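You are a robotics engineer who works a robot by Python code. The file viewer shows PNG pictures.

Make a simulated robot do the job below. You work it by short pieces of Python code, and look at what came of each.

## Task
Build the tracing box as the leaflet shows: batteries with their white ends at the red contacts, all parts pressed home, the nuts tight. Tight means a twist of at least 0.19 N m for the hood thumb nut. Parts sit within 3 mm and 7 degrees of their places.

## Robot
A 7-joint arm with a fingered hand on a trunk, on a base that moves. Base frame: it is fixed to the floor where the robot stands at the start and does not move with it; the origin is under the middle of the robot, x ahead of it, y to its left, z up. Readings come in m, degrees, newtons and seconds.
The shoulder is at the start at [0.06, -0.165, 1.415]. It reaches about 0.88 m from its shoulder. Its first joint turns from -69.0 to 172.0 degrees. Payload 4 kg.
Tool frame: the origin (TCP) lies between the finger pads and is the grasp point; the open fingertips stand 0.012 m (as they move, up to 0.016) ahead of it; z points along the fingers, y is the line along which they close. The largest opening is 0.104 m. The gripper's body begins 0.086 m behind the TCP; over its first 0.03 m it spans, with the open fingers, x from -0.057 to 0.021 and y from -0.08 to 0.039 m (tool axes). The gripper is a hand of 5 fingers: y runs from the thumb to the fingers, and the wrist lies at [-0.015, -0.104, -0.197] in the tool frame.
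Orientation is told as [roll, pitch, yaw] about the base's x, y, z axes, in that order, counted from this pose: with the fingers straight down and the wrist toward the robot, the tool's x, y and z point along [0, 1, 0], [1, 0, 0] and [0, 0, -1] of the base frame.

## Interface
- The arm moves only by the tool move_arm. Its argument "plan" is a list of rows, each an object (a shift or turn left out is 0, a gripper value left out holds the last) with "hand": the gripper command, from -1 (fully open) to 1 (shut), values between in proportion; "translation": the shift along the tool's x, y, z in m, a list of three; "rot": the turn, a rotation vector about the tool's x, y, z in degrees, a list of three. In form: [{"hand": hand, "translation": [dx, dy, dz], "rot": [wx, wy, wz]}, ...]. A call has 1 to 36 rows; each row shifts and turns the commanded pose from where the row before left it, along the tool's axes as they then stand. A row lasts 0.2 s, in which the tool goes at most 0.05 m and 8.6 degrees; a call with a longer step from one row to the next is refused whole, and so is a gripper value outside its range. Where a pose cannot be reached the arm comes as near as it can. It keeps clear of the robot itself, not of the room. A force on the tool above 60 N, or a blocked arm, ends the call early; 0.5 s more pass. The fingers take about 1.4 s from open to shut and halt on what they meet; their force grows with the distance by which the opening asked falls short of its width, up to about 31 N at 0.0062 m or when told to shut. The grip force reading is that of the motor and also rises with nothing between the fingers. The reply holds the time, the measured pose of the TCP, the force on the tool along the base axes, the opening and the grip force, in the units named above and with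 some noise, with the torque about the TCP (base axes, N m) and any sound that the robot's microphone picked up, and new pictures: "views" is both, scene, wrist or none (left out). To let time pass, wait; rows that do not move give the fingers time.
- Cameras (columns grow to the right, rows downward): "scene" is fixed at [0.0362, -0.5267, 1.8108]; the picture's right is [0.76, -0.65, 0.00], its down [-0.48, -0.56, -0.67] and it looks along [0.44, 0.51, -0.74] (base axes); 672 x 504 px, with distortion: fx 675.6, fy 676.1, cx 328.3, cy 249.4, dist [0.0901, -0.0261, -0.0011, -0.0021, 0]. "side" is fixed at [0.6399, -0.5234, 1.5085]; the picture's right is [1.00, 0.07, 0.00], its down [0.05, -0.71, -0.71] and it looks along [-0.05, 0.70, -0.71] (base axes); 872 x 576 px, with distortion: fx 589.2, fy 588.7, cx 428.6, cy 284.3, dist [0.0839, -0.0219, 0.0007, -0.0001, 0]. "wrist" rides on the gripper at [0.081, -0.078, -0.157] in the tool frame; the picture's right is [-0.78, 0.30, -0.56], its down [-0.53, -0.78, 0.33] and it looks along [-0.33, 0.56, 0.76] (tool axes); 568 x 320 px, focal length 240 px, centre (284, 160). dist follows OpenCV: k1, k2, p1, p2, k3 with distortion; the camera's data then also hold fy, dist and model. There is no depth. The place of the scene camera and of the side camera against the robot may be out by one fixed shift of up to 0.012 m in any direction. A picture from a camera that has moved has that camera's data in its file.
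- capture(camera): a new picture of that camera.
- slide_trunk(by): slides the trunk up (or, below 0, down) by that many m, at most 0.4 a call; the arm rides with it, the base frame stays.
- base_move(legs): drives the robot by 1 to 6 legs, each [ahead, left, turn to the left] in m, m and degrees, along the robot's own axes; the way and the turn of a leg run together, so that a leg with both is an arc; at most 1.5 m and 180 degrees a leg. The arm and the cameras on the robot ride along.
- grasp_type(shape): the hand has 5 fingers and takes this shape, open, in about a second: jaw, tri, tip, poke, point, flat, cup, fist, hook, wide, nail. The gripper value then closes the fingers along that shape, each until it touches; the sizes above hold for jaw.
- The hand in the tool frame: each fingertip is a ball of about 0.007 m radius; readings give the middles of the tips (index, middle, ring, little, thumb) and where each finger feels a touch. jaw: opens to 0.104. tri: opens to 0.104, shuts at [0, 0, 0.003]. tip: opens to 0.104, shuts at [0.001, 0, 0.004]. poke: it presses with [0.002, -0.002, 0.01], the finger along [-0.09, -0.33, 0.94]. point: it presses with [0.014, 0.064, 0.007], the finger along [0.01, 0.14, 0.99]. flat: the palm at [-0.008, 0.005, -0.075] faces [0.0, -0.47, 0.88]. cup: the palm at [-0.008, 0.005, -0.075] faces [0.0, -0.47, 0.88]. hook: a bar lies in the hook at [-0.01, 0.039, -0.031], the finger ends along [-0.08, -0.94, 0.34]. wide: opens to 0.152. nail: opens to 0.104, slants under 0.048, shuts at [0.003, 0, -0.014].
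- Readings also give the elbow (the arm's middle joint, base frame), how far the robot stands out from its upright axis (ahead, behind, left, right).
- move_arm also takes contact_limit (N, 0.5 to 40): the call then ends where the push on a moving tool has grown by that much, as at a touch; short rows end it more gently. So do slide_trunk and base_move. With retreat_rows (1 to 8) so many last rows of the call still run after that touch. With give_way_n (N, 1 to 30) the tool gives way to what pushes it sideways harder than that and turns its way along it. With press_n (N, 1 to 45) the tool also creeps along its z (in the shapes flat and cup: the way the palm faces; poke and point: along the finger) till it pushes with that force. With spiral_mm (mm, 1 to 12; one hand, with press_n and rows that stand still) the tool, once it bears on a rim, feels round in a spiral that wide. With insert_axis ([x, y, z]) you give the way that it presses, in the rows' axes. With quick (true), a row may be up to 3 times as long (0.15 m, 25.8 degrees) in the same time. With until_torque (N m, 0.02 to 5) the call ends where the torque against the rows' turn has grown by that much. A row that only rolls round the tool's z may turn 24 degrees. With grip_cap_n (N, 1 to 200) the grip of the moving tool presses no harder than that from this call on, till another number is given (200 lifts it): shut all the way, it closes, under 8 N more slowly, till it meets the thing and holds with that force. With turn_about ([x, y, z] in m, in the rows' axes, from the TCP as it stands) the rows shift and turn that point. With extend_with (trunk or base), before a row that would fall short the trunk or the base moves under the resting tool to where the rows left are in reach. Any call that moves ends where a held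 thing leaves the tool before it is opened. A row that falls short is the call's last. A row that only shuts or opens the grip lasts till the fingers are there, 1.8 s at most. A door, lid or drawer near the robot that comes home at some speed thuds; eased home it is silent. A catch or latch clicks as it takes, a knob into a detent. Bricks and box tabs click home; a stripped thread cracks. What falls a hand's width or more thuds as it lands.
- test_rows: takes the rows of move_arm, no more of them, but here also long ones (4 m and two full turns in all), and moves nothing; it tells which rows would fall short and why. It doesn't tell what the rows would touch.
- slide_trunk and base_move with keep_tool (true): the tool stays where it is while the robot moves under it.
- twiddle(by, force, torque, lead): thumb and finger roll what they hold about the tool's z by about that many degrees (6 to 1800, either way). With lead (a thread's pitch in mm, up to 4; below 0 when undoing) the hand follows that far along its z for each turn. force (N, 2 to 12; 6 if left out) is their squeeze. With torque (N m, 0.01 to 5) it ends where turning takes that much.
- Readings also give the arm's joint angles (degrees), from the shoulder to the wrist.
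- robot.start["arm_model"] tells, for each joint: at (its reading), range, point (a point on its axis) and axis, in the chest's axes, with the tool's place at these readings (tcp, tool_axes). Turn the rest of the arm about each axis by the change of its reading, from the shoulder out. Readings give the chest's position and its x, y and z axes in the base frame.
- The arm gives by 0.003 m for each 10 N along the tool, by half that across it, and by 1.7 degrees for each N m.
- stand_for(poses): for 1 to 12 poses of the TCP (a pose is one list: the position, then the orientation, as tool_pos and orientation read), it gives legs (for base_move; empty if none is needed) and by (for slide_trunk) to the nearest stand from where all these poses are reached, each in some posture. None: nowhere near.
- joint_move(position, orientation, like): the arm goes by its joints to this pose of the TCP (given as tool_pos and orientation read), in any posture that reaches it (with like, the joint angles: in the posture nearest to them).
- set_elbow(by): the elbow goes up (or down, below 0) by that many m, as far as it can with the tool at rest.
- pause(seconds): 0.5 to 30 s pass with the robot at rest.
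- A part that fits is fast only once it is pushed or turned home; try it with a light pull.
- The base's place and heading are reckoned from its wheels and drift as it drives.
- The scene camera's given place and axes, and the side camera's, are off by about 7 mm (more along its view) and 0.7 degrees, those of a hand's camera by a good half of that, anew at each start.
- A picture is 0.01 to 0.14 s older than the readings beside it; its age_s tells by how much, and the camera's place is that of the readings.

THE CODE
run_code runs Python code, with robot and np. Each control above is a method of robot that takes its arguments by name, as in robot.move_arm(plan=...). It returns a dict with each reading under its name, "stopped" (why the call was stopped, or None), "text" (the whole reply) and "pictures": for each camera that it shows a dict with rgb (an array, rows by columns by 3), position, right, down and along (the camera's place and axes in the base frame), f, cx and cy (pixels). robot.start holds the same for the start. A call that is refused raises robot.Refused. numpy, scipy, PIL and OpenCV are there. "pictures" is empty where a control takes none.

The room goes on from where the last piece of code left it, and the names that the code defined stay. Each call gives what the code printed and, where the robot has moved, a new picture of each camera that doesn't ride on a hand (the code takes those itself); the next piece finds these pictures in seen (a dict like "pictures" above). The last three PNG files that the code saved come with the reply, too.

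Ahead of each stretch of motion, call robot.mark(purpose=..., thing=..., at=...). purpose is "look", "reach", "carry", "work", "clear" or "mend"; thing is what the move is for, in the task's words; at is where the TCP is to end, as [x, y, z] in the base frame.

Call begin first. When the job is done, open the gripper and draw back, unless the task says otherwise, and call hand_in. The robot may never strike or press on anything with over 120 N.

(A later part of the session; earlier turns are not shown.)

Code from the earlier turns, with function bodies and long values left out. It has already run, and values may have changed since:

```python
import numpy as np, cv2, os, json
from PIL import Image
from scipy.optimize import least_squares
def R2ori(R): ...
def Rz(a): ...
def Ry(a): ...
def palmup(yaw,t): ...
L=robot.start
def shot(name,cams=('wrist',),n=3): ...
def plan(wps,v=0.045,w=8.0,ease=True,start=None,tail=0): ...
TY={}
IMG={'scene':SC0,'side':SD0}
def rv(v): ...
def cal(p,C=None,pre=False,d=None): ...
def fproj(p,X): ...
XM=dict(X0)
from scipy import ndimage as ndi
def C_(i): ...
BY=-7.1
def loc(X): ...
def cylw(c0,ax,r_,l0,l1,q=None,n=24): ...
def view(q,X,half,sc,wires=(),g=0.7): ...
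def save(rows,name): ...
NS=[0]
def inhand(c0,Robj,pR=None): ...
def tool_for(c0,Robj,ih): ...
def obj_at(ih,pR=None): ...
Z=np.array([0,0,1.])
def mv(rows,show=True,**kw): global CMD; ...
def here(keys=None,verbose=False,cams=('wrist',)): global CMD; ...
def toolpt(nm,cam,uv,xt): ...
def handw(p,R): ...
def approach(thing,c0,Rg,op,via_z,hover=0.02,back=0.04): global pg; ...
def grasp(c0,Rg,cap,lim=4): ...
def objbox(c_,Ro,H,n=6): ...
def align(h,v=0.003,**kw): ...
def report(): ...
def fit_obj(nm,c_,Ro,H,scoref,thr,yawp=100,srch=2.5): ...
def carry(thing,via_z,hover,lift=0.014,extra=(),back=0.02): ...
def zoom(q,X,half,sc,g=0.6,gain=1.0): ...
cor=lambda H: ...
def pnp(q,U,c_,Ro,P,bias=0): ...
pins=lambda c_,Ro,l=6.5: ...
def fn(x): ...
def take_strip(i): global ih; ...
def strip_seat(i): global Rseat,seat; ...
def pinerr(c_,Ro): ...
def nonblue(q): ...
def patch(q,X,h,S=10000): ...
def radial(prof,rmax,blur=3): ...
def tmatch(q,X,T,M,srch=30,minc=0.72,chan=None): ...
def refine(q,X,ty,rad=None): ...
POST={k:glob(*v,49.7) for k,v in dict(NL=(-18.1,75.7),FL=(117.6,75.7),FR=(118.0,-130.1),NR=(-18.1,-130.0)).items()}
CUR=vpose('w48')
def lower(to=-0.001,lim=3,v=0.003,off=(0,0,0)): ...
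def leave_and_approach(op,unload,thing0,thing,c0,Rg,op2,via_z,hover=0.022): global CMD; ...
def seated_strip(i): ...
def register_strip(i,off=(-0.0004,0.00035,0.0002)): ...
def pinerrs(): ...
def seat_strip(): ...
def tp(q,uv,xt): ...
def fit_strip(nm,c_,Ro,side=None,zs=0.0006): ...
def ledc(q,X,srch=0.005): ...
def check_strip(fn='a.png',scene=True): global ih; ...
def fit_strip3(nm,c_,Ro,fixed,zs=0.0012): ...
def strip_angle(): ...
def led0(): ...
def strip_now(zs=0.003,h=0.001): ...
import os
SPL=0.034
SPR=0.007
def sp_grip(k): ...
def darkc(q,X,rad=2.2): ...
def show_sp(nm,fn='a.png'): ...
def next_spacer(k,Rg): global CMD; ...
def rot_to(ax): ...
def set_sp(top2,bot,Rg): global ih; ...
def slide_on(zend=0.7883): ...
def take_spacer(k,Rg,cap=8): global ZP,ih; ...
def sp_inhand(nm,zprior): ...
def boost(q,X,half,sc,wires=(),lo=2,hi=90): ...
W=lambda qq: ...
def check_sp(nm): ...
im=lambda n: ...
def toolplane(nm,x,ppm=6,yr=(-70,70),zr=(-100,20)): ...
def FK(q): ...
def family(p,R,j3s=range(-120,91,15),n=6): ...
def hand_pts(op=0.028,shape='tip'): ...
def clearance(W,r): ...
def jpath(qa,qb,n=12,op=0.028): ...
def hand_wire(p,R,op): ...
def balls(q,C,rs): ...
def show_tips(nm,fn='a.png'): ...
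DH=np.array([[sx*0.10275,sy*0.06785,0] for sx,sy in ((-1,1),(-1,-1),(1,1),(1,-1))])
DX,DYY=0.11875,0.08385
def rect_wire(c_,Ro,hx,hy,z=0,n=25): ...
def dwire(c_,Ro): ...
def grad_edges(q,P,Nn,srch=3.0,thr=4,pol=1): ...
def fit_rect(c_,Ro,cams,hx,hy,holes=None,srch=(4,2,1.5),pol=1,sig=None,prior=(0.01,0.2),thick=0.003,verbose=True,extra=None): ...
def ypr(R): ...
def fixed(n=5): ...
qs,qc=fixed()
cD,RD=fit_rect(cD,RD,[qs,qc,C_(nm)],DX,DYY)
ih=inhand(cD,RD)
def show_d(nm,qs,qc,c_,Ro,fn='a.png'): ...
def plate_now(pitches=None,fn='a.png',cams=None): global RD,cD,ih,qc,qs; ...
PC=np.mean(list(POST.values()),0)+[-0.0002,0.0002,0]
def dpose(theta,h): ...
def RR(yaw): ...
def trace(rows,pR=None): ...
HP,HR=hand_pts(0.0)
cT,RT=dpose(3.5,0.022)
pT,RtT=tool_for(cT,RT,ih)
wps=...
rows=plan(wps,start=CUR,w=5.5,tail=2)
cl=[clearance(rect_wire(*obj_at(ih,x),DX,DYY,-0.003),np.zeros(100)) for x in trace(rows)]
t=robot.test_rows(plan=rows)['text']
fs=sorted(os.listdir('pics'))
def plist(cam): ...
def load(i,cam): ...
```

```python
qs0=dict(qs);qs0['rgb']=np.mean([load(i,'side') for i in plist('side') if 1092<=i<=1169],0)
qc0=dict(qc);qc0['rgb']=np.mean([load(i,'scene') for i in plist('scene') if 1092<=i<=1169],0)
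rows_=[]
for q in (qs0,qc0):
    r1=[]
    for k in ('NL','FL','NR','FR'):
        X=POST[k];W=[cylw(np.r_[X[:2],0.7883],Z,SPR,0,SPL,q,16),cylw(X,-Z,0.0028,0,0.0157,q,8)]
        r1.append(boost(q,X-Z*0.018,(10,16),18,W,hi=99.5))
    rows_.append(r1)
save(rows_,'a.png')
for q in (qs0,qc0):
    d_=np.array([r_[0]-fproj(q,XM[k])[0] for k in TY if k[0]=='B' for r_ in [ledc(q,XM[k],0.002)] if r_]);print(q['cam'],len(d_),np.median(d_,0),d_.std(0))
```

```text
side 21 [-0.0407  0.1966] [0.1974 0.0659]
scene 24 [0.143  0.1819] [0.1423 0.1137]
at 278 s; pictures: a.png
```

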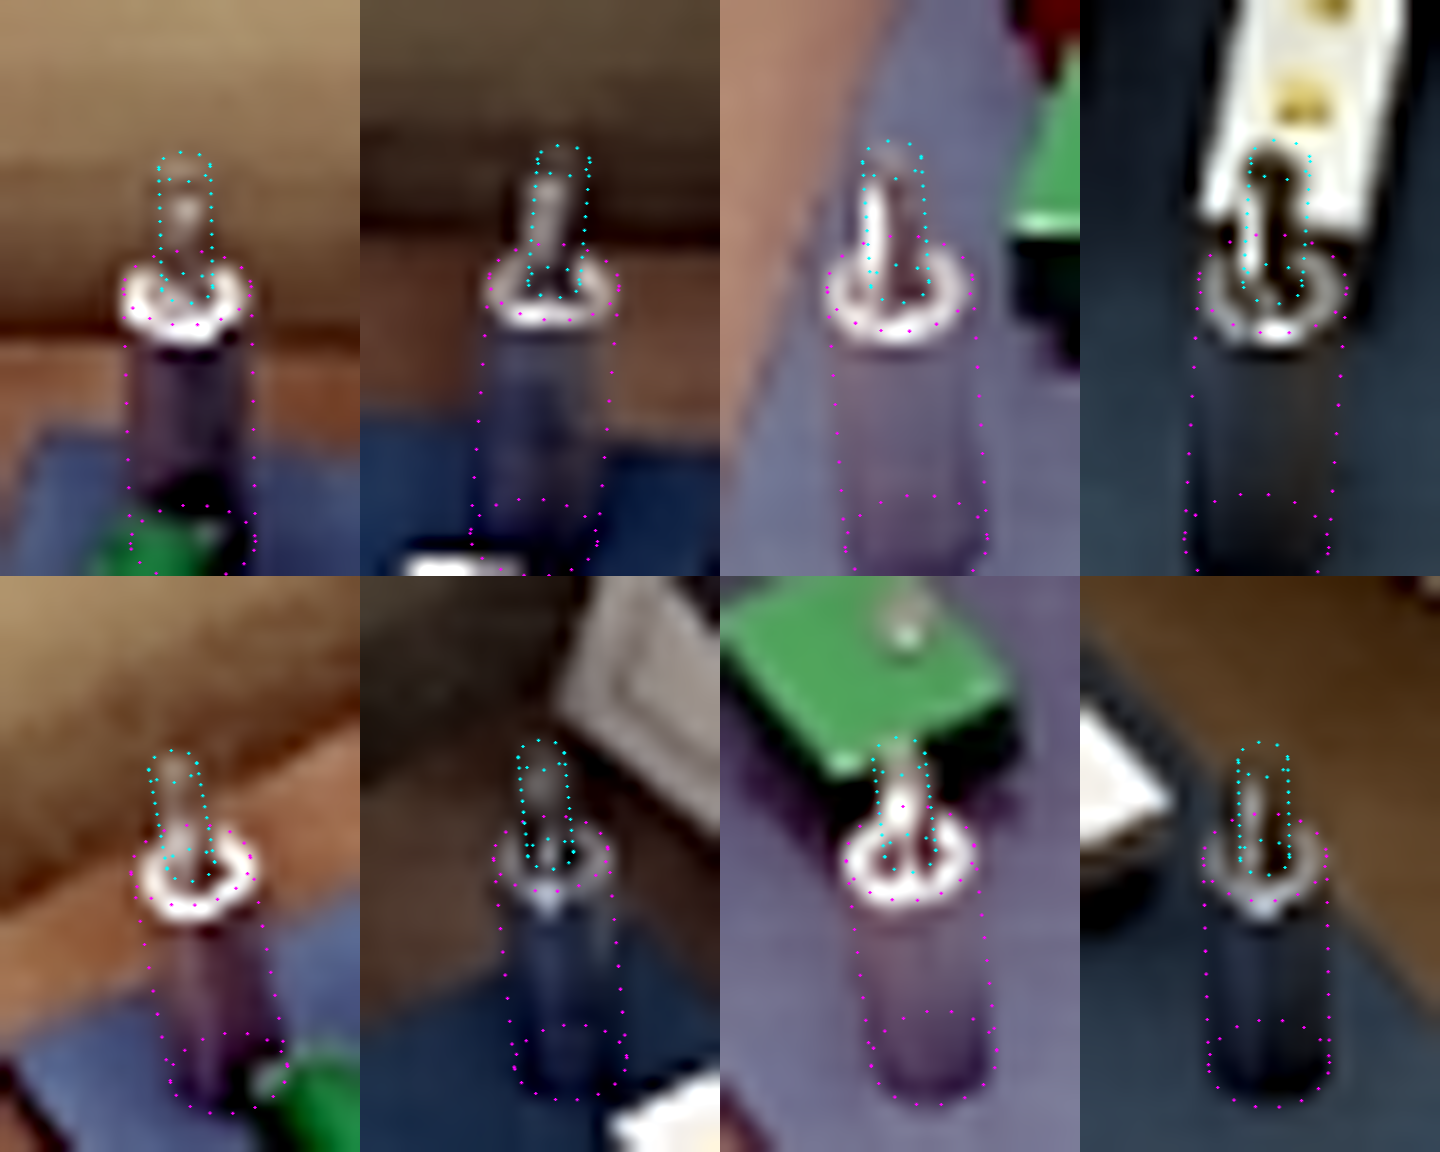

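```python
CO={'side':(-0.2,0.25),'scene':(0.05,0.2)}
def fixed(n=6):
    o=shot('tmp',('side','scene'),n);out=[]
    for k in ('side','scene'):
        q=cal(o[k]);q['cx']+=CO[k][0];q['cy']+=CO[k][1];out.append(q)
    return out
PK4=['NR','FR','NL','FL']
def hole_errs(c_,Ro):
    out=[]
    for h,k in zip(DH,PK4):
        e_=Rz(BY).T@(c_+Ro@(h-[0,0,0.003])-POST[k])*1000;out.append(e_);print('   ',k,np.round(e_,1),end='')
    print();return np.array(out)
plate_now();hole_errs(cD,RD)
cT,RT=dpose(3.2,0.005);pT,RtT=tool_for(cT,RT,ih)
mv(plan([(pT,RtT,None,0.006)],start=CUR,w=2,tail=1));nm,p,R=here();plate_now();hole_errs(cD,RD)
```

```text
fit [ 0.23  0.67 -0.06] [ 0.02 -0.   -0.03]  siy-:30/+0.00 siy+:30/+0.27 six-:20/+0.46 six+:28/+0.25 scy-:30/+0.35 scy+:30/+0.11 scx-:6/+0.66 scx+:30/+0.07 wry-:16/+0.41 wry+:26/+0.01 wrx-:13/-0.13 wrx+:30/-0.15
  plate [607.6 330.4 867.3] [ 0.19  4.09 83.14]  tcp in plate [-104.7  -27.6   -3.2] rel [ -2.16 -13.18   1.97]
    NR [ 1.1  1.6 33.9]    FR [ 0.7  2.2 33.4]    NL [ 0.2  0.8 19.2]    FL [ 0.2  1.4 18.8]
time_s=279.0 | tool_p=[0.6207, 0.2229, 0.855] | orient=[168.8, 79.8, 73.2] | wrist_=[0.9, 0.8, -1.5] | torque=[-0.17, -0.02, 0.01] | openin=0.0 | grippe=30.7 | stoppe=None
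   > touch: [[0.0064, 0.0014, 0.0034], [-0.0089, 0.0006, 0.0059], [-0.0264, -0.0006, 0.0009], -, [0.001, -0.0032, 0.0014]]
   > joints allow a turn about the tool's z of: [60.0, -110.0]
  w113 [5] at [620.3 222.6 854.1] [168.69  79.85  73.11] corr [-0.5  0.3 -0.1]
    act-cmd [-0.6 -1.5  1.9] [-0.25 -0.28 -0.21]
  fit [ 0.06  1.47 -0.05] [ 0.08  0.4  -0.1 ]  siy-:30/+0.01 siy+:30/+0.23 six-:22/+0.02 six+:30/-0.00 scy-:28/+0.12 scy+:30/+0.11 scx-:25/+0.14 scx+:30/+0.01 wry-:11/+0.64 wry+:26/-0.02 wrx-:11/-0.41 wrx+:30/+0.01
  plate [606.4 331.4 851.3] [ 0.44  3.2  82.57]  tcp in plate [-106.1  -27.9   -2.9] rel [ -2.58 -13.14   2.14]
    NR [-1.3  3.1 16.6]    FR [-1.7  2.3 15.6]    NL [-0.1  2.5  5.1]    FL [-0.1  1.7  4.1]
at 279 s; pictures: scene, side, a.png
```

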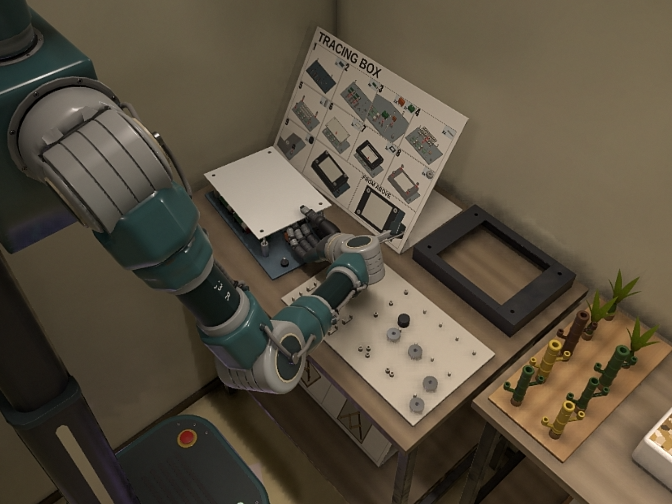

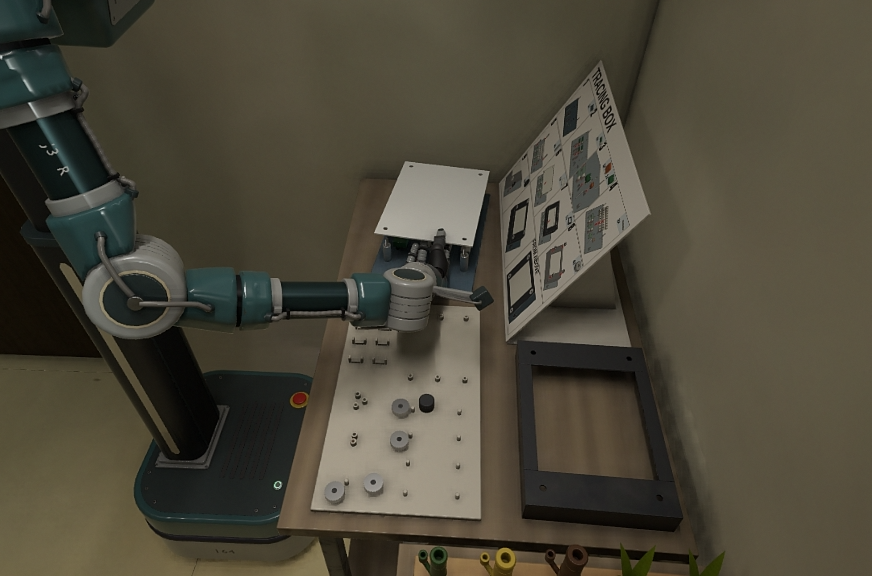

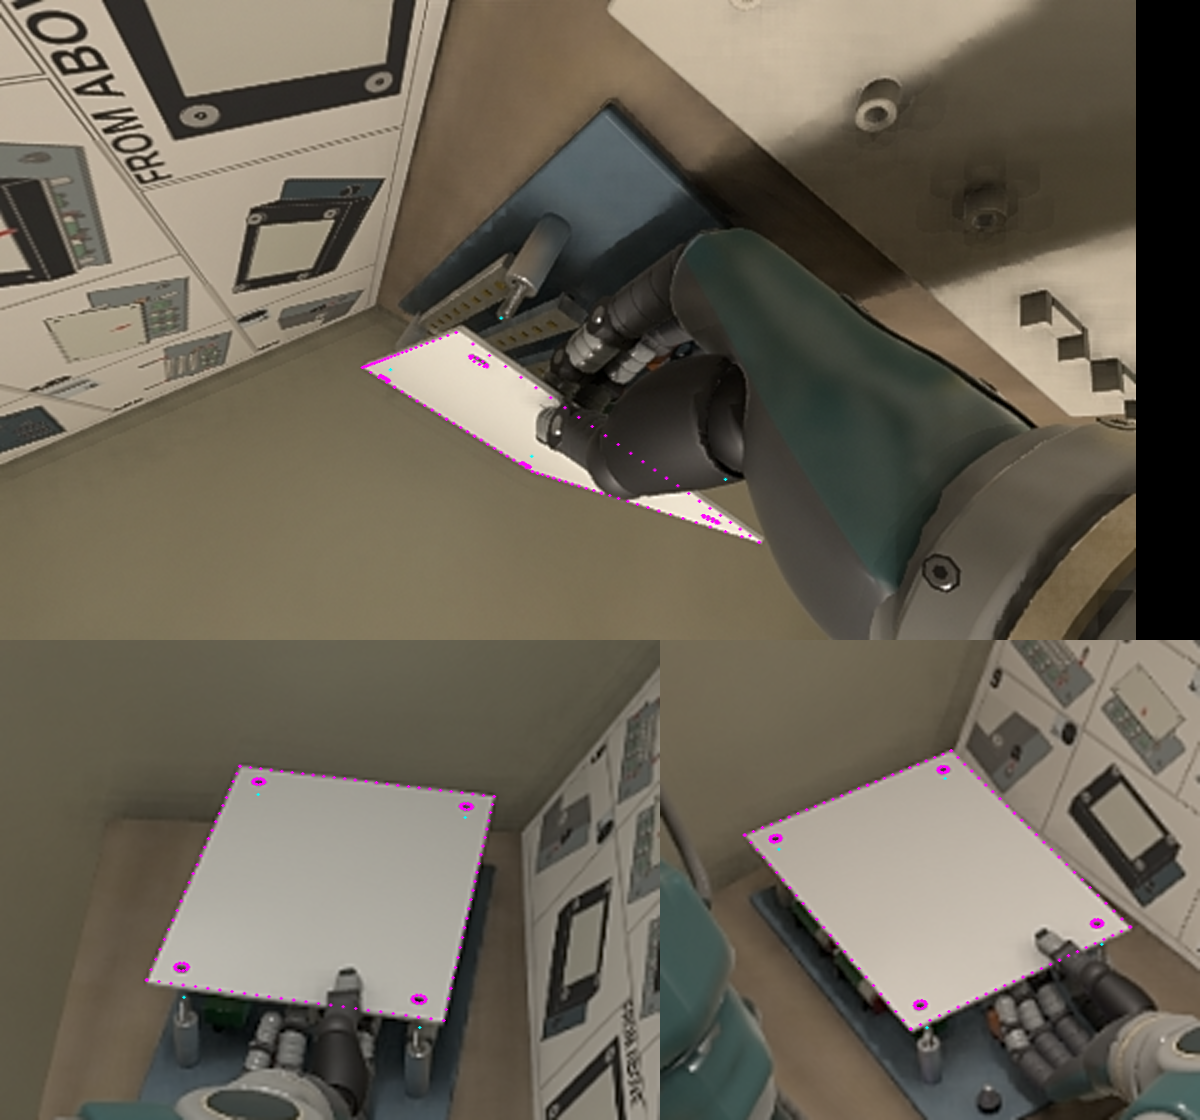

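```python
def hole_c(q,X,rad=3.6):
    A=np.asarray(q['rgb'],np.float32).mean(2);uv=fproj(q,X)[0]
    for it in range(4):
        gy,gx=np.mgrid[int(uv[1])-7:int(uv[1])+9,int(uv[0])-7:int(uv[0])+9];rr=np.hypot(gx-uv[0],(gy-uv[1])*1.15);v_=A[gy,gx]
        bg=np.median(v_[(rr>rad)&(rr<rad+1.3)]);w_=np.clip(bg-v_-3,0,None)*np.clip(rad-rr+0.5,0,1)
        if w_.max()<20: return None
        uv=np.array([(gx*w_).sum(),(gy*w_).sum()])/w_.sum()
    return uv
def fit_plate(c_,Ro,Q,dep=0.0006,verbose=True):
    x=np.zeros(7);po=lambda x:(c_+x[:3],rv(x[3:6])@Ro);t=np.linspace(-0.9,0.9,16)
    E=[(np.c_[t*DX,t*0+s*DYY,t*0],np.array([0,s,0.]),np.array([1.,0,0])) for s in (-1,1)]+[(np.c_[t*0+s*DX,t*DYY,t*0],np.array([s,0,0.]),np.array([0,1.,0])) for s in (-1,1)]
    for sr in (3,1.5):
        c2,R2=po(x);ob=[];oh=[]
        for q in Q:
            for P,n,tg in E:
                d_=q['position']-(c2+R2@P[8]);d_=R2.T@d_
                if d_@n/d_[2]>0.12: continue
                g=grad_edges(q,P@R2.T+c2,(R2@n,R2@tg),sr)
                if len(g)>3: ob.append((q,P[[a[0] for a in g]],np.array([a[1] for a in g]),np.array([a[2] for a in g])))
            if q['cam']!='wrist':
                for h in DH:
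                    uv=hole_c(q,c2+R2@h)
                    if uv is not None and np.linalg.norm(uv-fproj(q,c2+R2@h)[0])<2.5: oh.append((q,h-[0,0,dep],uv))
        def fn(x):
            c2,R2=po(x);return np.r_[np.concatenate([(fproj(q,c2+R2@h)[0]-uv)/0.15 for q,h,uv in oh]),np.concatenate([(((fproj(q,P@R2.T+c2)-U)*N).sum(1)+x[6]*1000)/0.5 for q,P,U,N in ob]),x[:3]/0.01,x[3:6]/0.1,x[6]/0.0003]
        r_=least_squares(fn,x,x_scale=0.001,loss='soft_l1',f_scale=1.5);x=r_.x
    if verbose: print('  fit2',np.round(x[:3]*1000,2),np.round(np.degrees(x[3:6]),2),'bloom',round(x[6]*1000,2),'holes',np.round(r_.fun[:2*len(oh)]*0.15,1),'sd',np.round(np.sqrt(np.diag(np.linalg.inv(r_.jac.T@r_.jac)))[:3]*1000,2))
    return po(x)
def zoom_holes(c_,Ro,fn='b.png'):
    save([[boost(q,c_+Ro@h,(12,10),14,[cylw(c_+Ro@h,Ro[:,2],0.0037,0,0,None,12),rect_wire(c_,Ro,DX,DYY,0,90),POST[k][None]],hi=99) for h,k in zip(DH,PK4)] for q in (qs,qc)],fn)
for Q in ([qs,qc],[qs,qc,C_(nm)]):
    c2,R2=fit_plate(cD,RD,Q);hole_errs(c2,R2);print(np.round(R2.T@(CUR[0]-c2)*1000,1))
zoom_holes(c2,R2)
```

```text
fit2 [ 0.01 -0.04 -0.18] [ 0.16 -0.18 -0.05] bloom -0.05 holes [ 0.  -0.   0.1  0.   0.   0.1  0.1  0.1  0.  -0.   0.1  0.  -0.1  0.  -0.  -0.1] sd [0.1  0.28 0.25]
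    NR [-1.3  3.1 15.9]    FR [-1.8  2.2 15.3]    NL [0.1 2.6 5.1]    FL [0.1 1.6 4.4]
[-106.   -27.9   -2.5]
  fit2 [-0.02 -0.23  0.03] [ 0.1  -0.03 -0.04] bloom -0.04 holes [-0.  -0.2  0.1  0.  -0.   0.1  0.1  0.2  0.1 -0.1  0.1  0.  -0.   0.  -0.   0. ] sd [0.1  0.21 0.17]
    NR [-1.3  2.9 16.5]    FR [-1.7  2.  15.4]    NL [0.  2.4 5.3]    FL [0.  1.4 4.3]
[-105.8  -27.9   -2.8]
at 279 s; pictures: b.png
```

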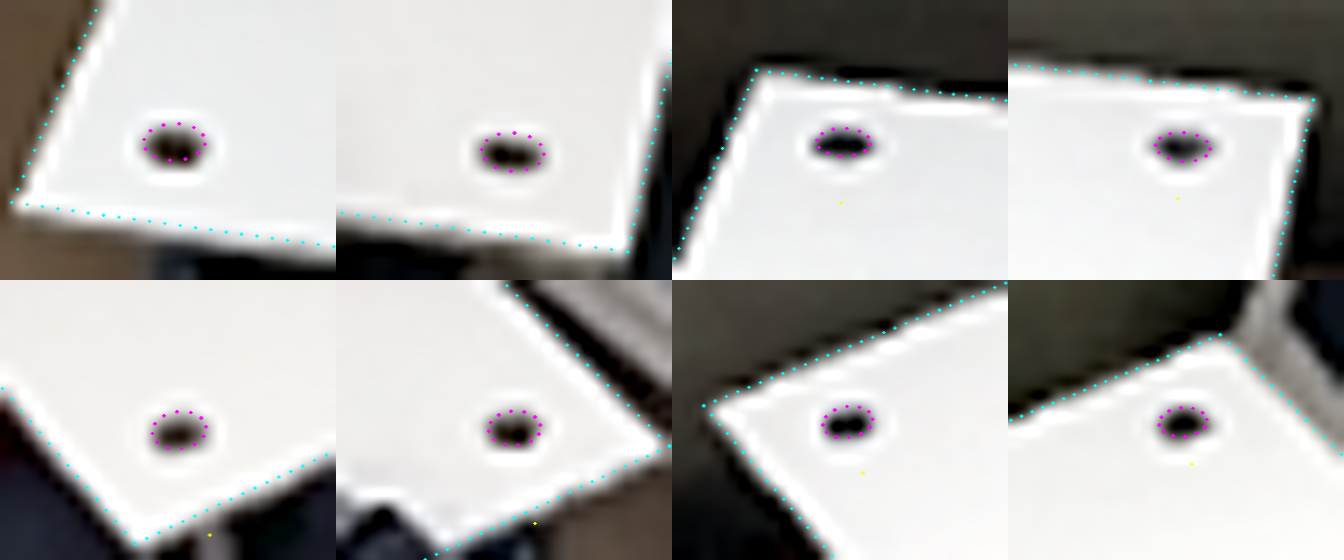

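```python
def plate2(fn='a.png'):
    global ih,cD,RD,qs,qc
    nm=f'w{NS[0]}';qs,qc=fixed();p,R=CUR;c0,R0_=obj_at(ih);Q=[qs,qc,C_(nm)]
    c0,R0_=fit_rect(c0,R0_,Q,DX,DYY,srch=(5,2),verbose=False);cD,RD=fit_plate(c0,R0_,Q);ih=inhand(cD,RD)
    print('  plate',np.round(cD*1000,1),ypr(RD),' tcp in plate',np.round(RD.T@(p-cD)*1000,1),'rel',ypr(RD.T@R@palmup(0,0).T));zoom_holes(cD,RD,'b.png');return hole_errs(cD,RD)
for n_ in ('w111','w112','w113'):
    A=np.asarray(IMG[n_]['rgb'],np.float32).mean(2);m=(A[155:200,170:262]>190);print(n_,m.sum(),np.round(ndi.center_of_mass(m),2))
ih=inhand(c2,R2)
cT,RT=dpose(3.2,0.0025);pT,RtT=tool_for(cT,RT,ih);print((pT-CUR[0])*1000)
mv(plan([(pT,RtT,None,0.003)],start=CUR,w=2,tail=1,ease=False));nm,p,R=here();he=plate2()
```

```text
w111 1705 [31.14 54.45]
w112 1700 [30.83 54.72]
w113 1682 [30.69 55.36]
[ 1.0341 -1.681  -1.7717]
time_s=279.4 | tool_p=[0.6226, 0.2212, 0.8514] | orient=[167.4, 79.6, 72.4] | wrist_=[0.4, 0.3, -1.1] | torque=[-0.14, -0.02, -0.01] | openin=0.0 | grippe=31.0 | stoppe=None
   > touch: [[0.0075, 0.0021, 0.0034], [-0.0094, 0.0005, 0.0065], [-0.0272, -0.0011, 0.0011], -, [-0.0006, -0.0023, 0.0011]]
   > joints allow a turn about the tool's z of: [50.0, -110.0]
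  w114 [3] at [622.2 221.  851.9] [167.76  79.6   72.72] corr [-0.4  0.2  0.2]
    act-cmd [ 0.3 -1.5  1.4] [ 0.09 -0.1  -0.08]
  fit2 [-0.07 -0.78  0.35] [ 0.07 -0.16 -0.07] bloom 0.01 holes [ 0.1  0.   0.2  0.   0.2  0.4  0.2  0.4 -0.2  0.  -0.3 -0.1 -0.2  0.2 -0.3  0.1] sd [0.11 0.25 0.19]
  plate [607.  330.8 849.7] [ 0.74  3.1  83.05]  tcp in plate [-107.2  -28.5   -3.3] rel [ -3.1  -13.23   2.31]
    NR [ 0.2  2.  15.2]    FR [-0.2  2.3 13.5]    NL [-0.3  1.5  4.1]    FL [-0.3  1.7  2.4]
at 279 s; pictures: scene, side, b.png
```

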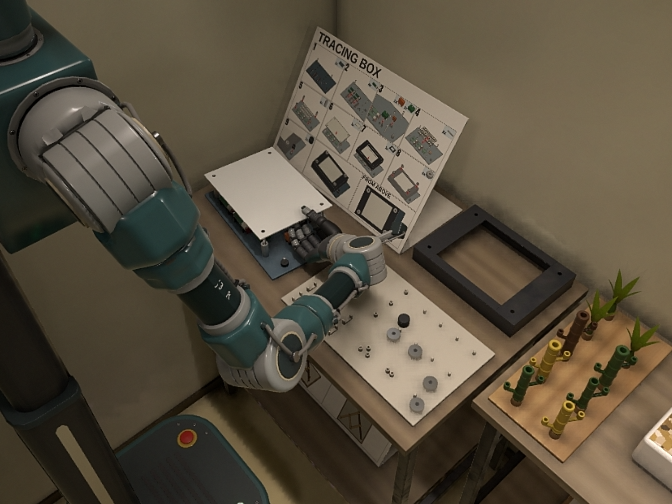

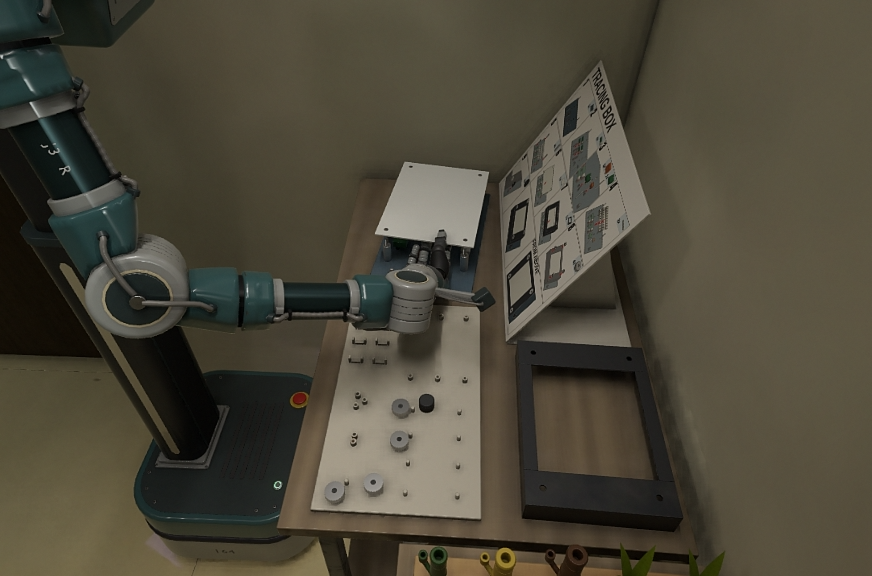

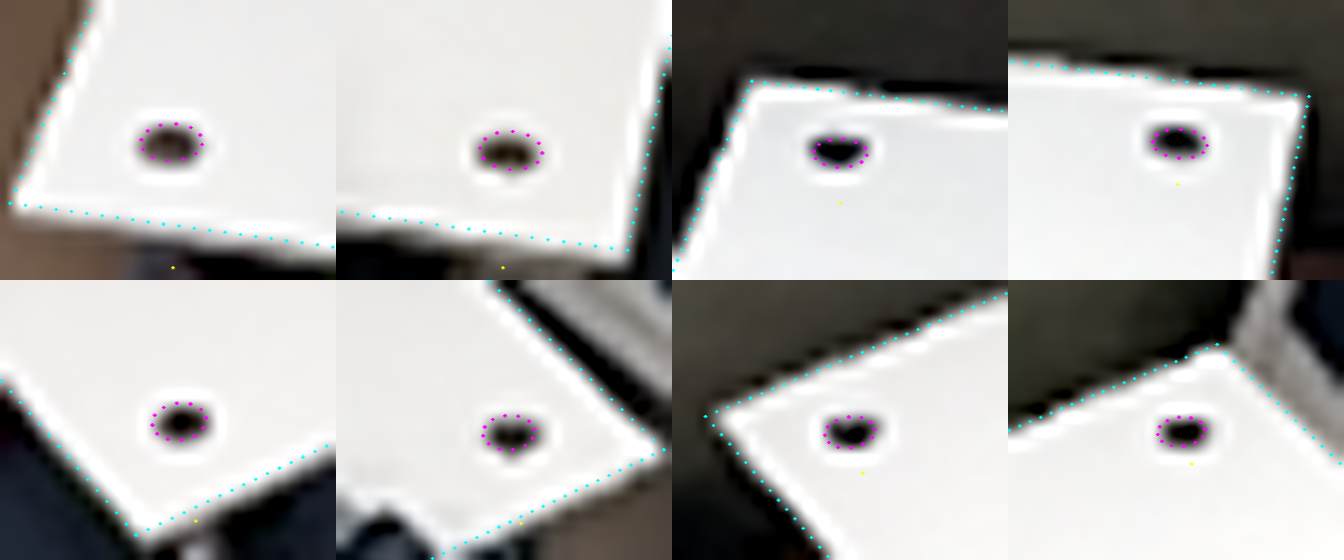

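```python
def shift_of(A,B,box):
    x0,y0,x1,y1=box;a=cv2.GaussianBlur(A.mean(2).astype(np.float32),(0,0),0.8)[y0:y1,x0:x1];b=cv2.GaussianBlur(B.mean(2).astype(np.float32),(0,0),0.8)[y0:y1,x0:x1]
    cc,M=cv2.findTransformECC(a,b,np.eye(2,3,dtype=np.float32),cv2.MOTION_TRANSLATION,(3,60,1e-6),None,1);return np.round(M[:,2],2)
print('side',[shift_of(qs0['rgb'],qs['rgb'],b) for b in [(505,150,600,290),(530,80,620,200),(320,470,400,510)]])
print('scene',[shift_of(qc0['rgb'],qc['rgb'],b) for b in [(300,40,400,150),(380,100,460,180),(500,310,620,440)]])
tiles=[]
for n_ in ('w111','w112','w113','w114'):
    A=np.asarray(IMG[n_]['rgb'],np.float32)[150:230,170:300];tiles.append(cv2.resize(np.clip(A,0,255).astype(np.uint8),None,fx=6,fy=6,interpolation=cv2.INTER_CUBIC))
    A=np.asarray(IMG[n_]['rgb'],np.float32).mean(2);m=(A[155:200,170:262]>190);print(n_,m.sum(),np.round(ndi.center_of_mass(m),2))
for t_ in tiles:
    for x in range(0,780,60): t_[::4,x]=(255,0,255)
    for y in range(0,480,60): t_[y,::4]=(255,0,255)
save([tiles[:2],tiles[2:]],'a.png')
c2,R2=fit_plate(cD,RD,[qs,qc]);hole_errs(c2,R2)
```

```text
side [array([-0.01, -0.02], dtype=float32), array([-0.,  0.], dtype=float32), array([-0.06,  0.18], dtype=float32)]
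scene [array([-0.  ,  0.01], dtype=float32), array([-0.02, -0.03], dtype=float32), array([-0.01, -0.01], dtype=float32)]
w111 1705 [31.14 54.45]
w112 1700 [30.83 54.72]
w113 1682 [30.69 55.36]
w114 1473 [29.72 59.34]
  fit2 [-0.14 -1.1   1.13] [0.15 0.09 0.02] bloom -0.05 holes [-0.1 -0.   0.1  0.1 -0.   0.1  0.1  0.2  0.  -0.  -0.  -0.  -0.  -0.  -0.1 -0.1] sd [0.1  0.28 0.26]
    NR [ 0.3  0.8 16.2]    FR [-0.2  1.2 14.2]    NL [-0.4  0.4  5.6]    FL [-0.4  0.7  3.6]
at 279 s; pictures: a.png
```

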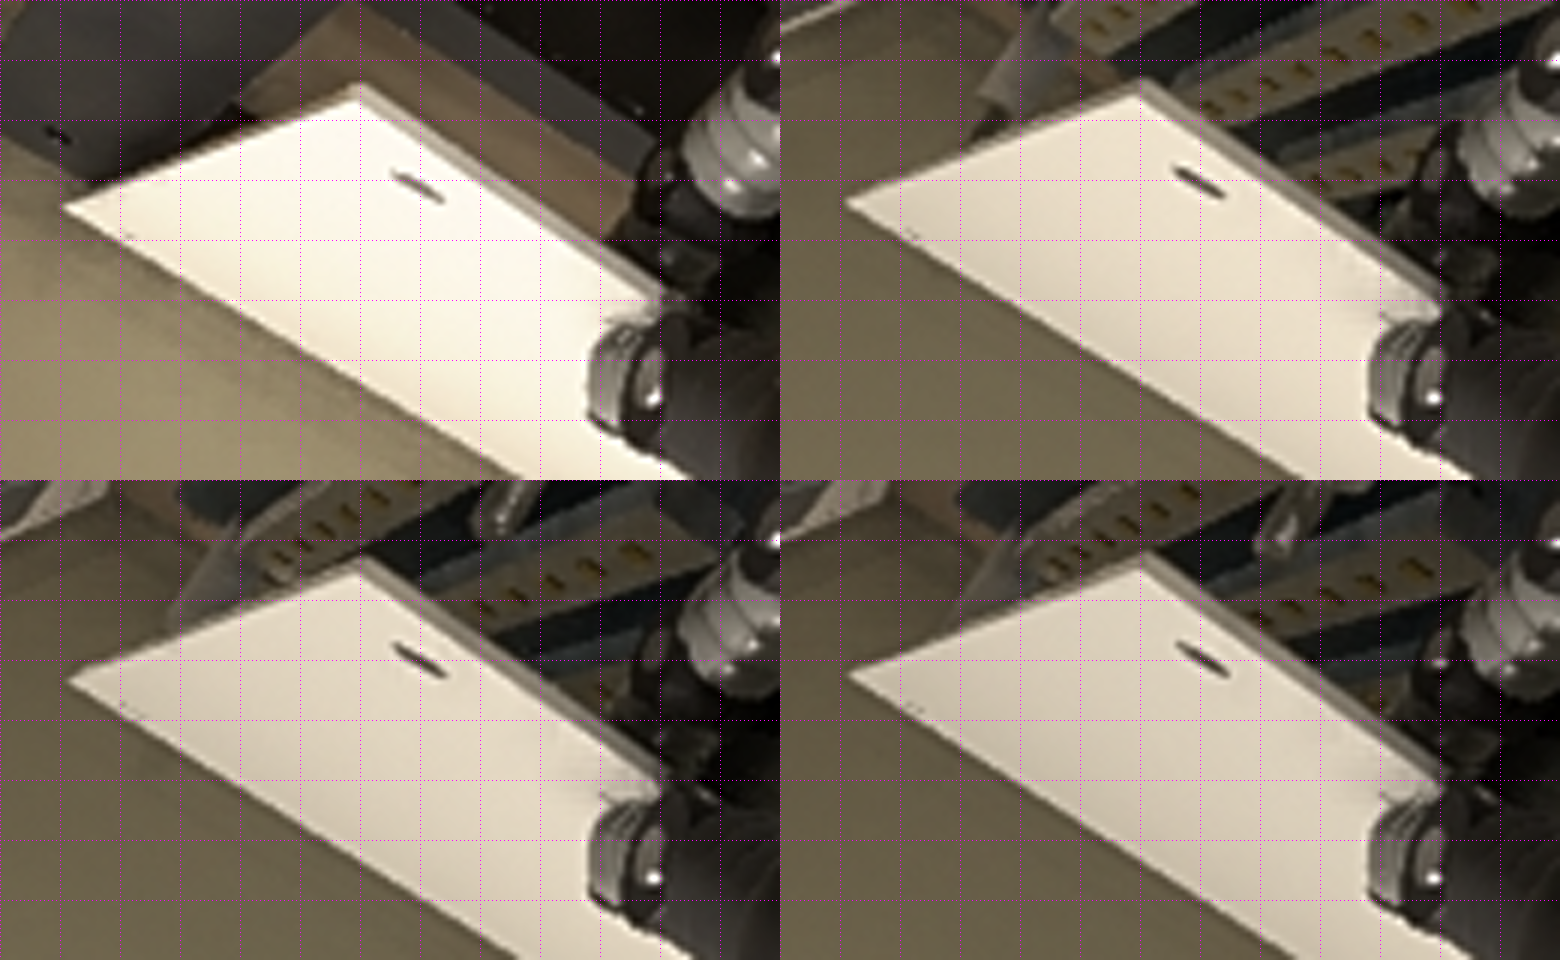

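```python
cm=(c2*0.65+cD*0.35);ih=inhand(cm,R2)
def dway(lst,v=0.003):
    return [tool_for(*dpose(th,h),ih)+(None,v) for th,h in lst]
def plate2(fn='b.png',known=None):
    global ih,cD,RD,qs,qc
    qs,qc=fixed();p,R=CUR;c0,R0_=obj_at(ih);Q=[qs,qc]
    c0,R0_=fit_rect(c0,R0_,Q,DX,DYY,srch=(6,2),verbose=False);cD,RD=fit_plate(c0,R0_,Q);ih=inhand(cD,RD)
    print('  plate',np.round(cD*1000,1),ypr(RD),' tcp in plate',np.round(RD.T@(p-cD)*1000,1),'rel',ypr(RD.T@R@palmup(0,0).T));zoom_holes(cD,RD,fn);return hole_errs(cD,RD)
rows=plan(dway([(3.4,0.002),(4.3,-0.002),(5.6,-0.008)]),start=CUR,w=0.6,ease=False,tail=1);print(len(rows))
mv(rows,contact_limit=3);nm,p,R=here();he=plate2()
```

```text
7
time_s=281.0 | tool_p=[0.6227, 0.22, 0.8488] | orient=[159.0, 82.2, 64.0] | wrist_=[0.5, 1.1, -1.4] | torque=[-0.13, -0.02, -0.01] | openin=0.0 | grippe=30.8 | stoppe=None
   > touch: [[0.0068, 0.0025, 0.0045], [-0.0085, 0.0009, 0.0044], [-0.0265, 0.0, 0.0003], -, [0.0001, -0.003, 0.0014]]
   > joints allow a turn about the tool's z of: [60.0, -110.0]
  w115 [2] at [621.4 220.  849.3] [159.13  82.23  64.22] corr [-0.9  0.1  0.4]
    act-cmd [-0.1 -2.4  1.1] [-0.14  0.12  0.06]
  fit2 [ 0.08 -0.44  0.93] [ 0.42 -0.19 -0.16] bloom -0.32 holes [-0.  -0.1  0.2  0.  -0.1  0.8 -0.   1.1  0.  -0.1  0.  -0.  -0.   0.2  0.2  0.4] sd [0.11 0.29 0.31]
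  plate [606.2 328.8 842.9] [ 0.22  5.22 82.92]  tcp in plate [-106.2  -28.4   -3.2] rel [ -3.23 -12.47   2.43]
    NR [-0.5  0.1 11.6]    FR [-0.9  0.2 11.1]    NL [-0.5 -0.9 -7.1]    FL [-0.5 -0.9 -7.7]
at 281 s; pictures: scene, side, b.png
```

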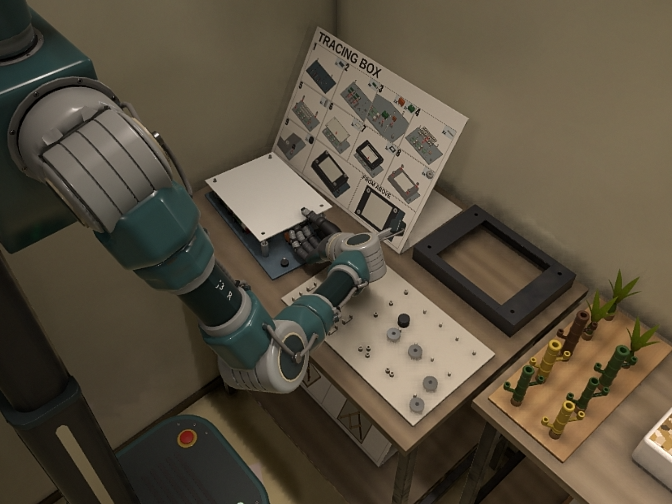

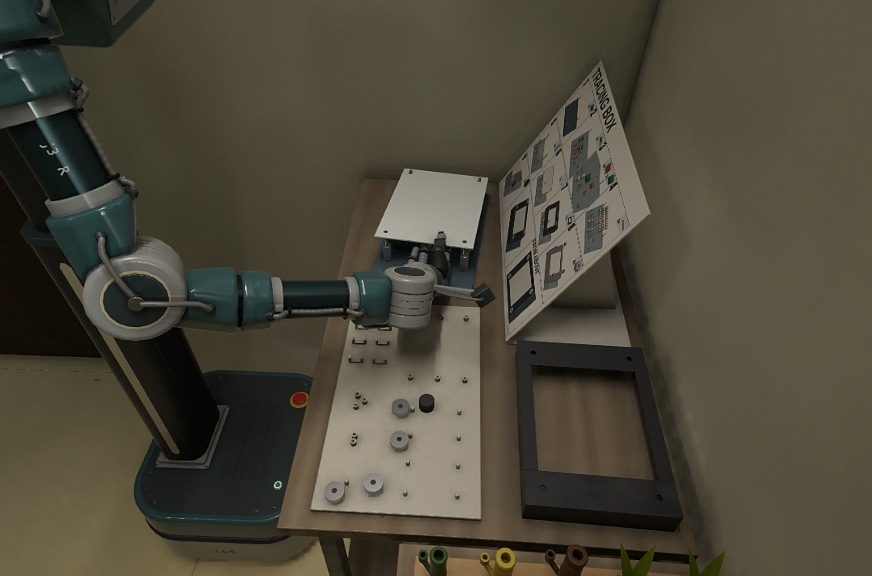

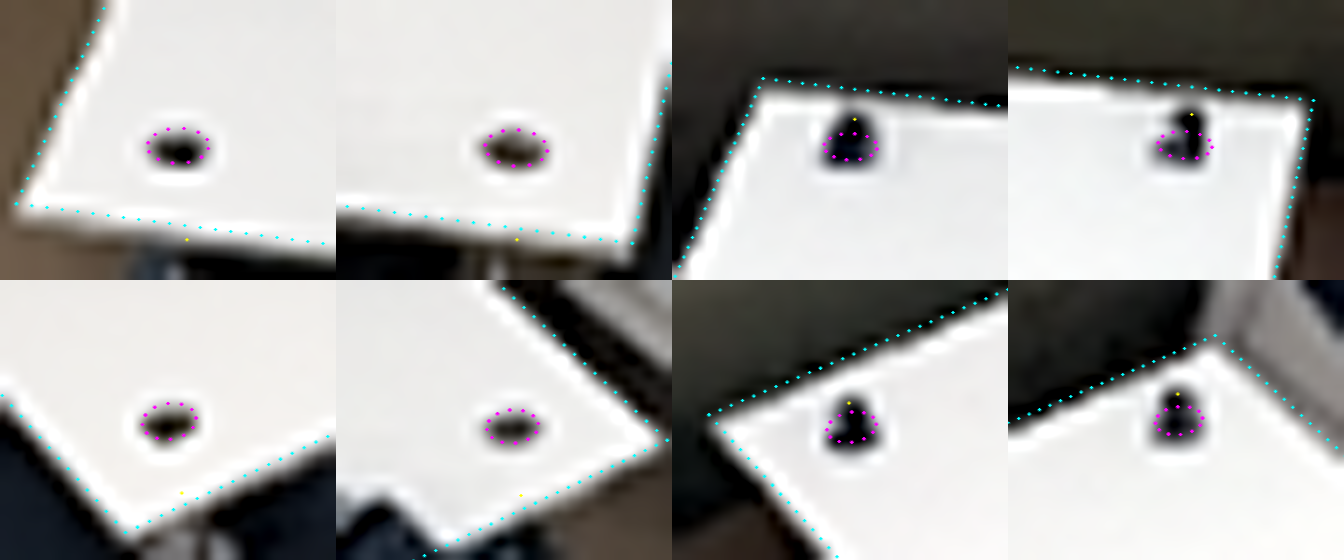

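```python
p,R=CUR;PIN=np.array([0,-0.001,0.0033]);pin0=p+R@PIN;near0=np.mean(he[:2,2])/1000;th0=ypr(RD)[1]
axr=Rz(BY)@[-1,0,0]
def near_at(h,dal,dx=0.0005):
    th=np.arcsin((h+0.0157)/0.2055);dy=-0.2055*(np.cos(th)-np.cos(np.radians(th0)))
    pin=pin0+Rz(BY)@[dx,dy,0]+Z*(h-near0);Rn=rv(axr*np.radians(dal))@R
    return pin-Rn@PIN,Rn
wps=[near_at(0.003,6)+(None,0.003),near_at(-0.004,14)+(None,0.002),near_at(-0.011,27)+(None,0.003),near_at(-0.0152,33)+(None,0.003)]
rows=plan(wps,start=CUR,w=3.5,ease=False);print(len(rows))
for p_,R_ in trace(rows):
    Wh=HP@R_.T+p_;j=np.argmin(Wh[:,2]-HR);print(np.round(loc(p_),1),round(np.degrees(np.arcsin(-R_[2,2])),1),j,np.round(loc(Wh[j])-[0,0,HR[j]*1000],1))
print(robot.test_rows(plan=rows)['text'])
```

```text
12
[  77.9 -133.4   58.2] -5.1 17 [  35.5 -212.1   10. ]
[  78.1 -133.4   55.4] -3.0 17 [  35.7 -213.5   10.1]
[  78.2 -133.5   52.7] -0.8 17 [  35.8 -214.9   10.5]
[  78.2 -133.7   50.8] 1.5 10 [  69.7 -161.9   11.1]
[  78.2 -133.9   49. ] 3.8 10 [  69.7 -163.3   10.4]
[  78.2 -134.1   47.1] 6.1 10 [  69.7 -164.7    9.7]
[  78.2 -134.2   45.4] 9.1 10 [  69.7 -166.3    9.7]
[  78.2 -134.2   43.8] 12.5 10 [  69.7 -167.9   10. ]
[  78.2 -134.3   42.2] 15.8 10 [  69.7 -169.4   10.4]
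[  78.2 -134.4   40.6] 19.1 10 [  69.7 -170.7   10.9]
[  78.2 -134.4   38.6] 22.4 10 [  69.7 -171.9   11. ]
[  78.2 -134.4   36.5] 25.7 10 [  69.7 -173.    11.1]
every row is in reach
fingertips at the last pose, as now bent (base frame): [[0.628, 0.22, 0.818], [0.613, 0.222, 0.818], [0.595, 0.22, 0.82], [0.579, 0.205, 0.817], [0.623, 0.225, 0.829]]
at 281 s; pictures: scene, side
```

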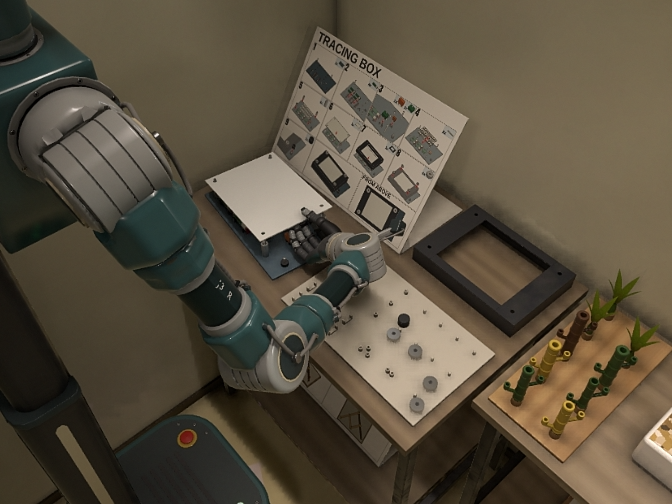

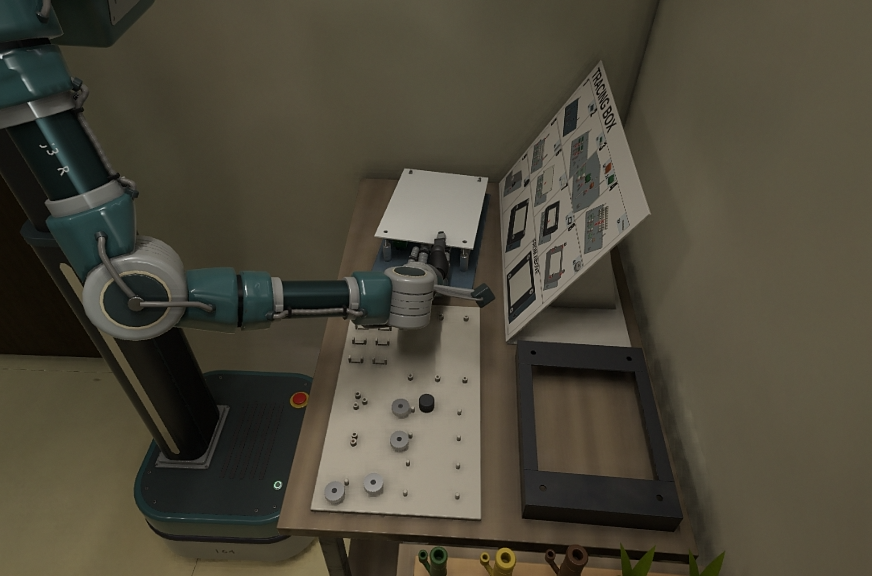

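```python
r=mv(rows,contact_limit=3,grip_cap_n=8);print(L['fingertips']);nm,p,R=here()
ih=inhand(np.r_[PC[:2],0.8253+max(0,(p[2]-0.825)/2)],Rz(90+BY)@Ry(np.degrees(max(0,p[2]-0.825)/0.205)));he=plate2()
```

```text
time_s=284.3 | tool_p=[0.6218, 0.2204, 0.8243] | orient=[3.4, 64.9, -91.1] | wrist_=[0.3, 1.2, 1.4] | torque=[0.1, -0.1, -0.02] | openin=0.0 | grippe=8.0 | stoppe=stopped in row 12: the force on the tool changed by as much as was asked; the commanded pose now lies on the row's line, as far along as the tool got
   > touch: [[0.0054, 0.0035, 0.0002], [-0.0109, 0.0017, 0.0031], [-0.0271, 0.0035, -0.0019], -, [-0.0012, -0.0025, 0.0048]]
   > joints allow a turn about the tool's z of: [90.0, -170.0]
   > stopped in row 12: the force on the tool changed by as much as was asked; the commanded pose now lies on the row's line, as far along as the tool got
[[0.0067, 0.007, 0.0043], [-0.0114, 0.0065, 0.0058], [-0.0272, 0.0076, 0.0003], [-0.0422, 0.0159, -0.0131], [-0.0007, -0.0069, 0.0026]]
no marks
  w116 [0] at [622.1 220.3 824.6] [  3.28  64.9  -91.21] corr [0. 0. 0.]
    cmd reset
  fit2 [ 0.41 -0.44  3.28] [-0.13  0.39 -0.13] bloom -0.66 holes [ 0.2  0.1  0.   0.5  0.   0.5  0.1 -0.1  0.   0.6  0.   0.6] sd [0.15 0.38 0.44]
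  plate [606.7 329.2 828.7] [ 0.33  0.38 83.16]  tcp in plate [-106.3  -28.3   -4.6] rel [-1.91 24.69  1.85]
    NR [  0.4   0.1 -11.2]    FR [ -0.    0.8 -12. ]    NL [ -0.6  -0.1 -12.5]    FL [ -0.6   0.5 -13.3]
at 284 s; pictures: scene, side, b.png
```

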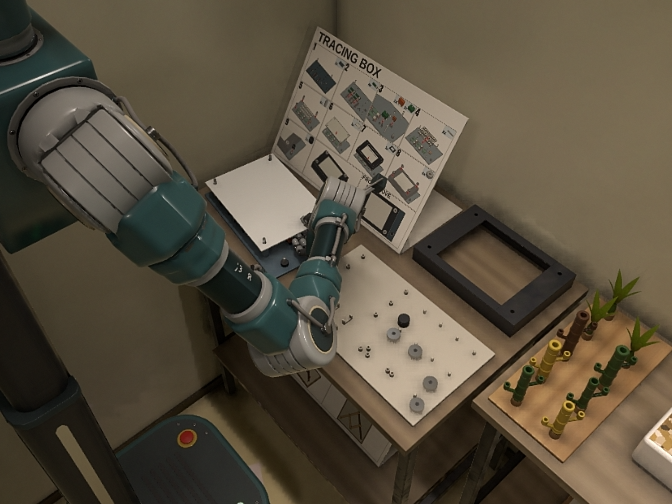

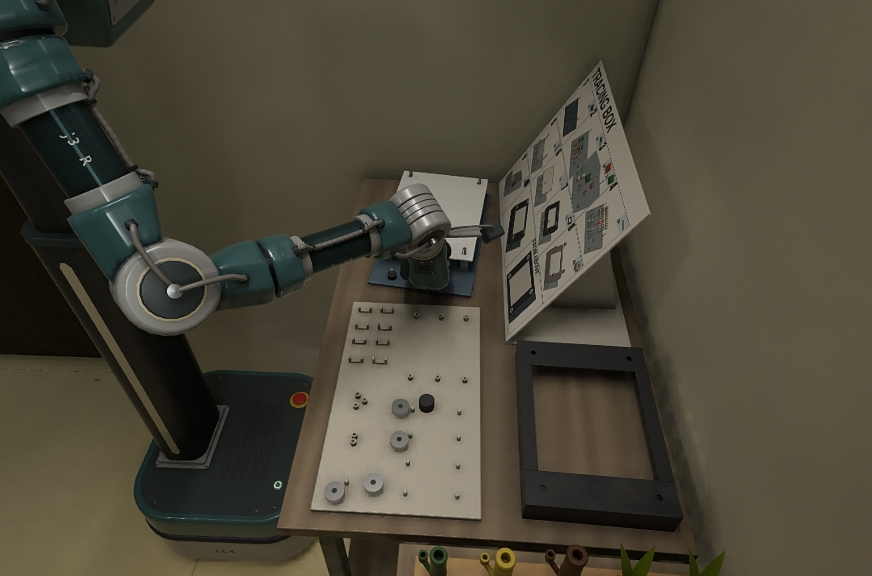

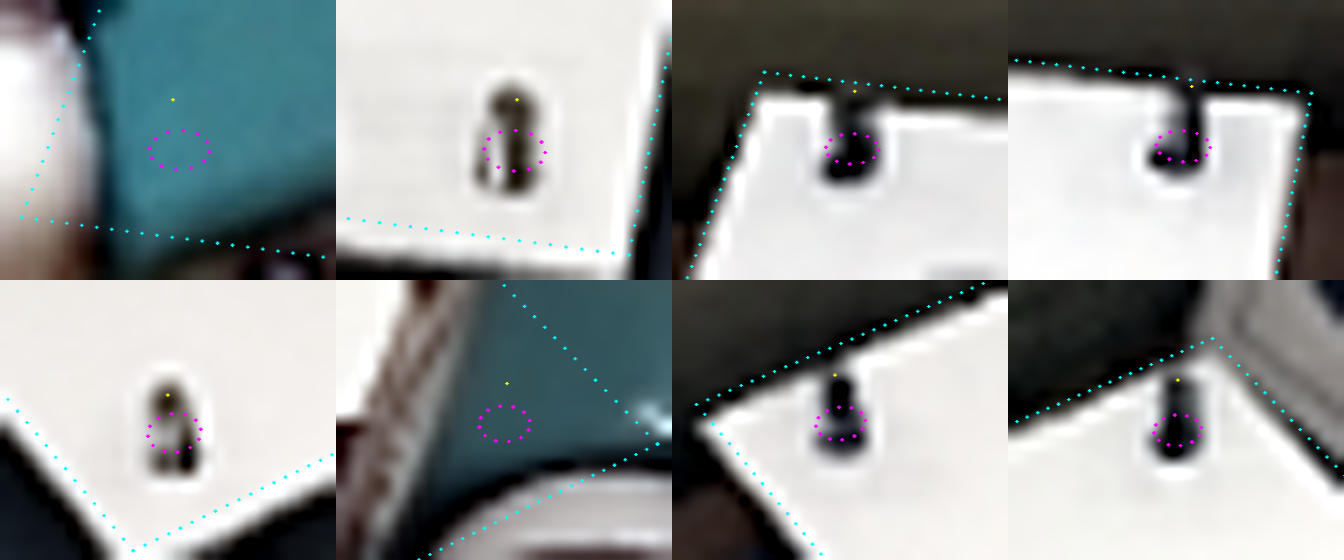

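```python
qs,qc=fixed(10)
HC0=np.mean([XM[k] for k in ('hNL','hNR','hFL','hFR')],0);HY0=np.degrees(np.arctan2(*((XM['hNL']+XM['hFL']-XM['hNR']-XM['hFR'])[[1,0]])))-90;print(HC0,HY0)
save([[view(qs,HC0-Z*0.01,(95,105),5,[],g=0.45),view(qc,HC0-Z*0.01,(90,75),5,[],g=0.45)],[view(C_('w111'),XM['hNR'],(70,50),7,[],g=0.45)]],'a.png')
```

```text
[ 0.8318 -0.0878  0.8192] -0.19936782201909864
at 284 s; pictures: a.png
```

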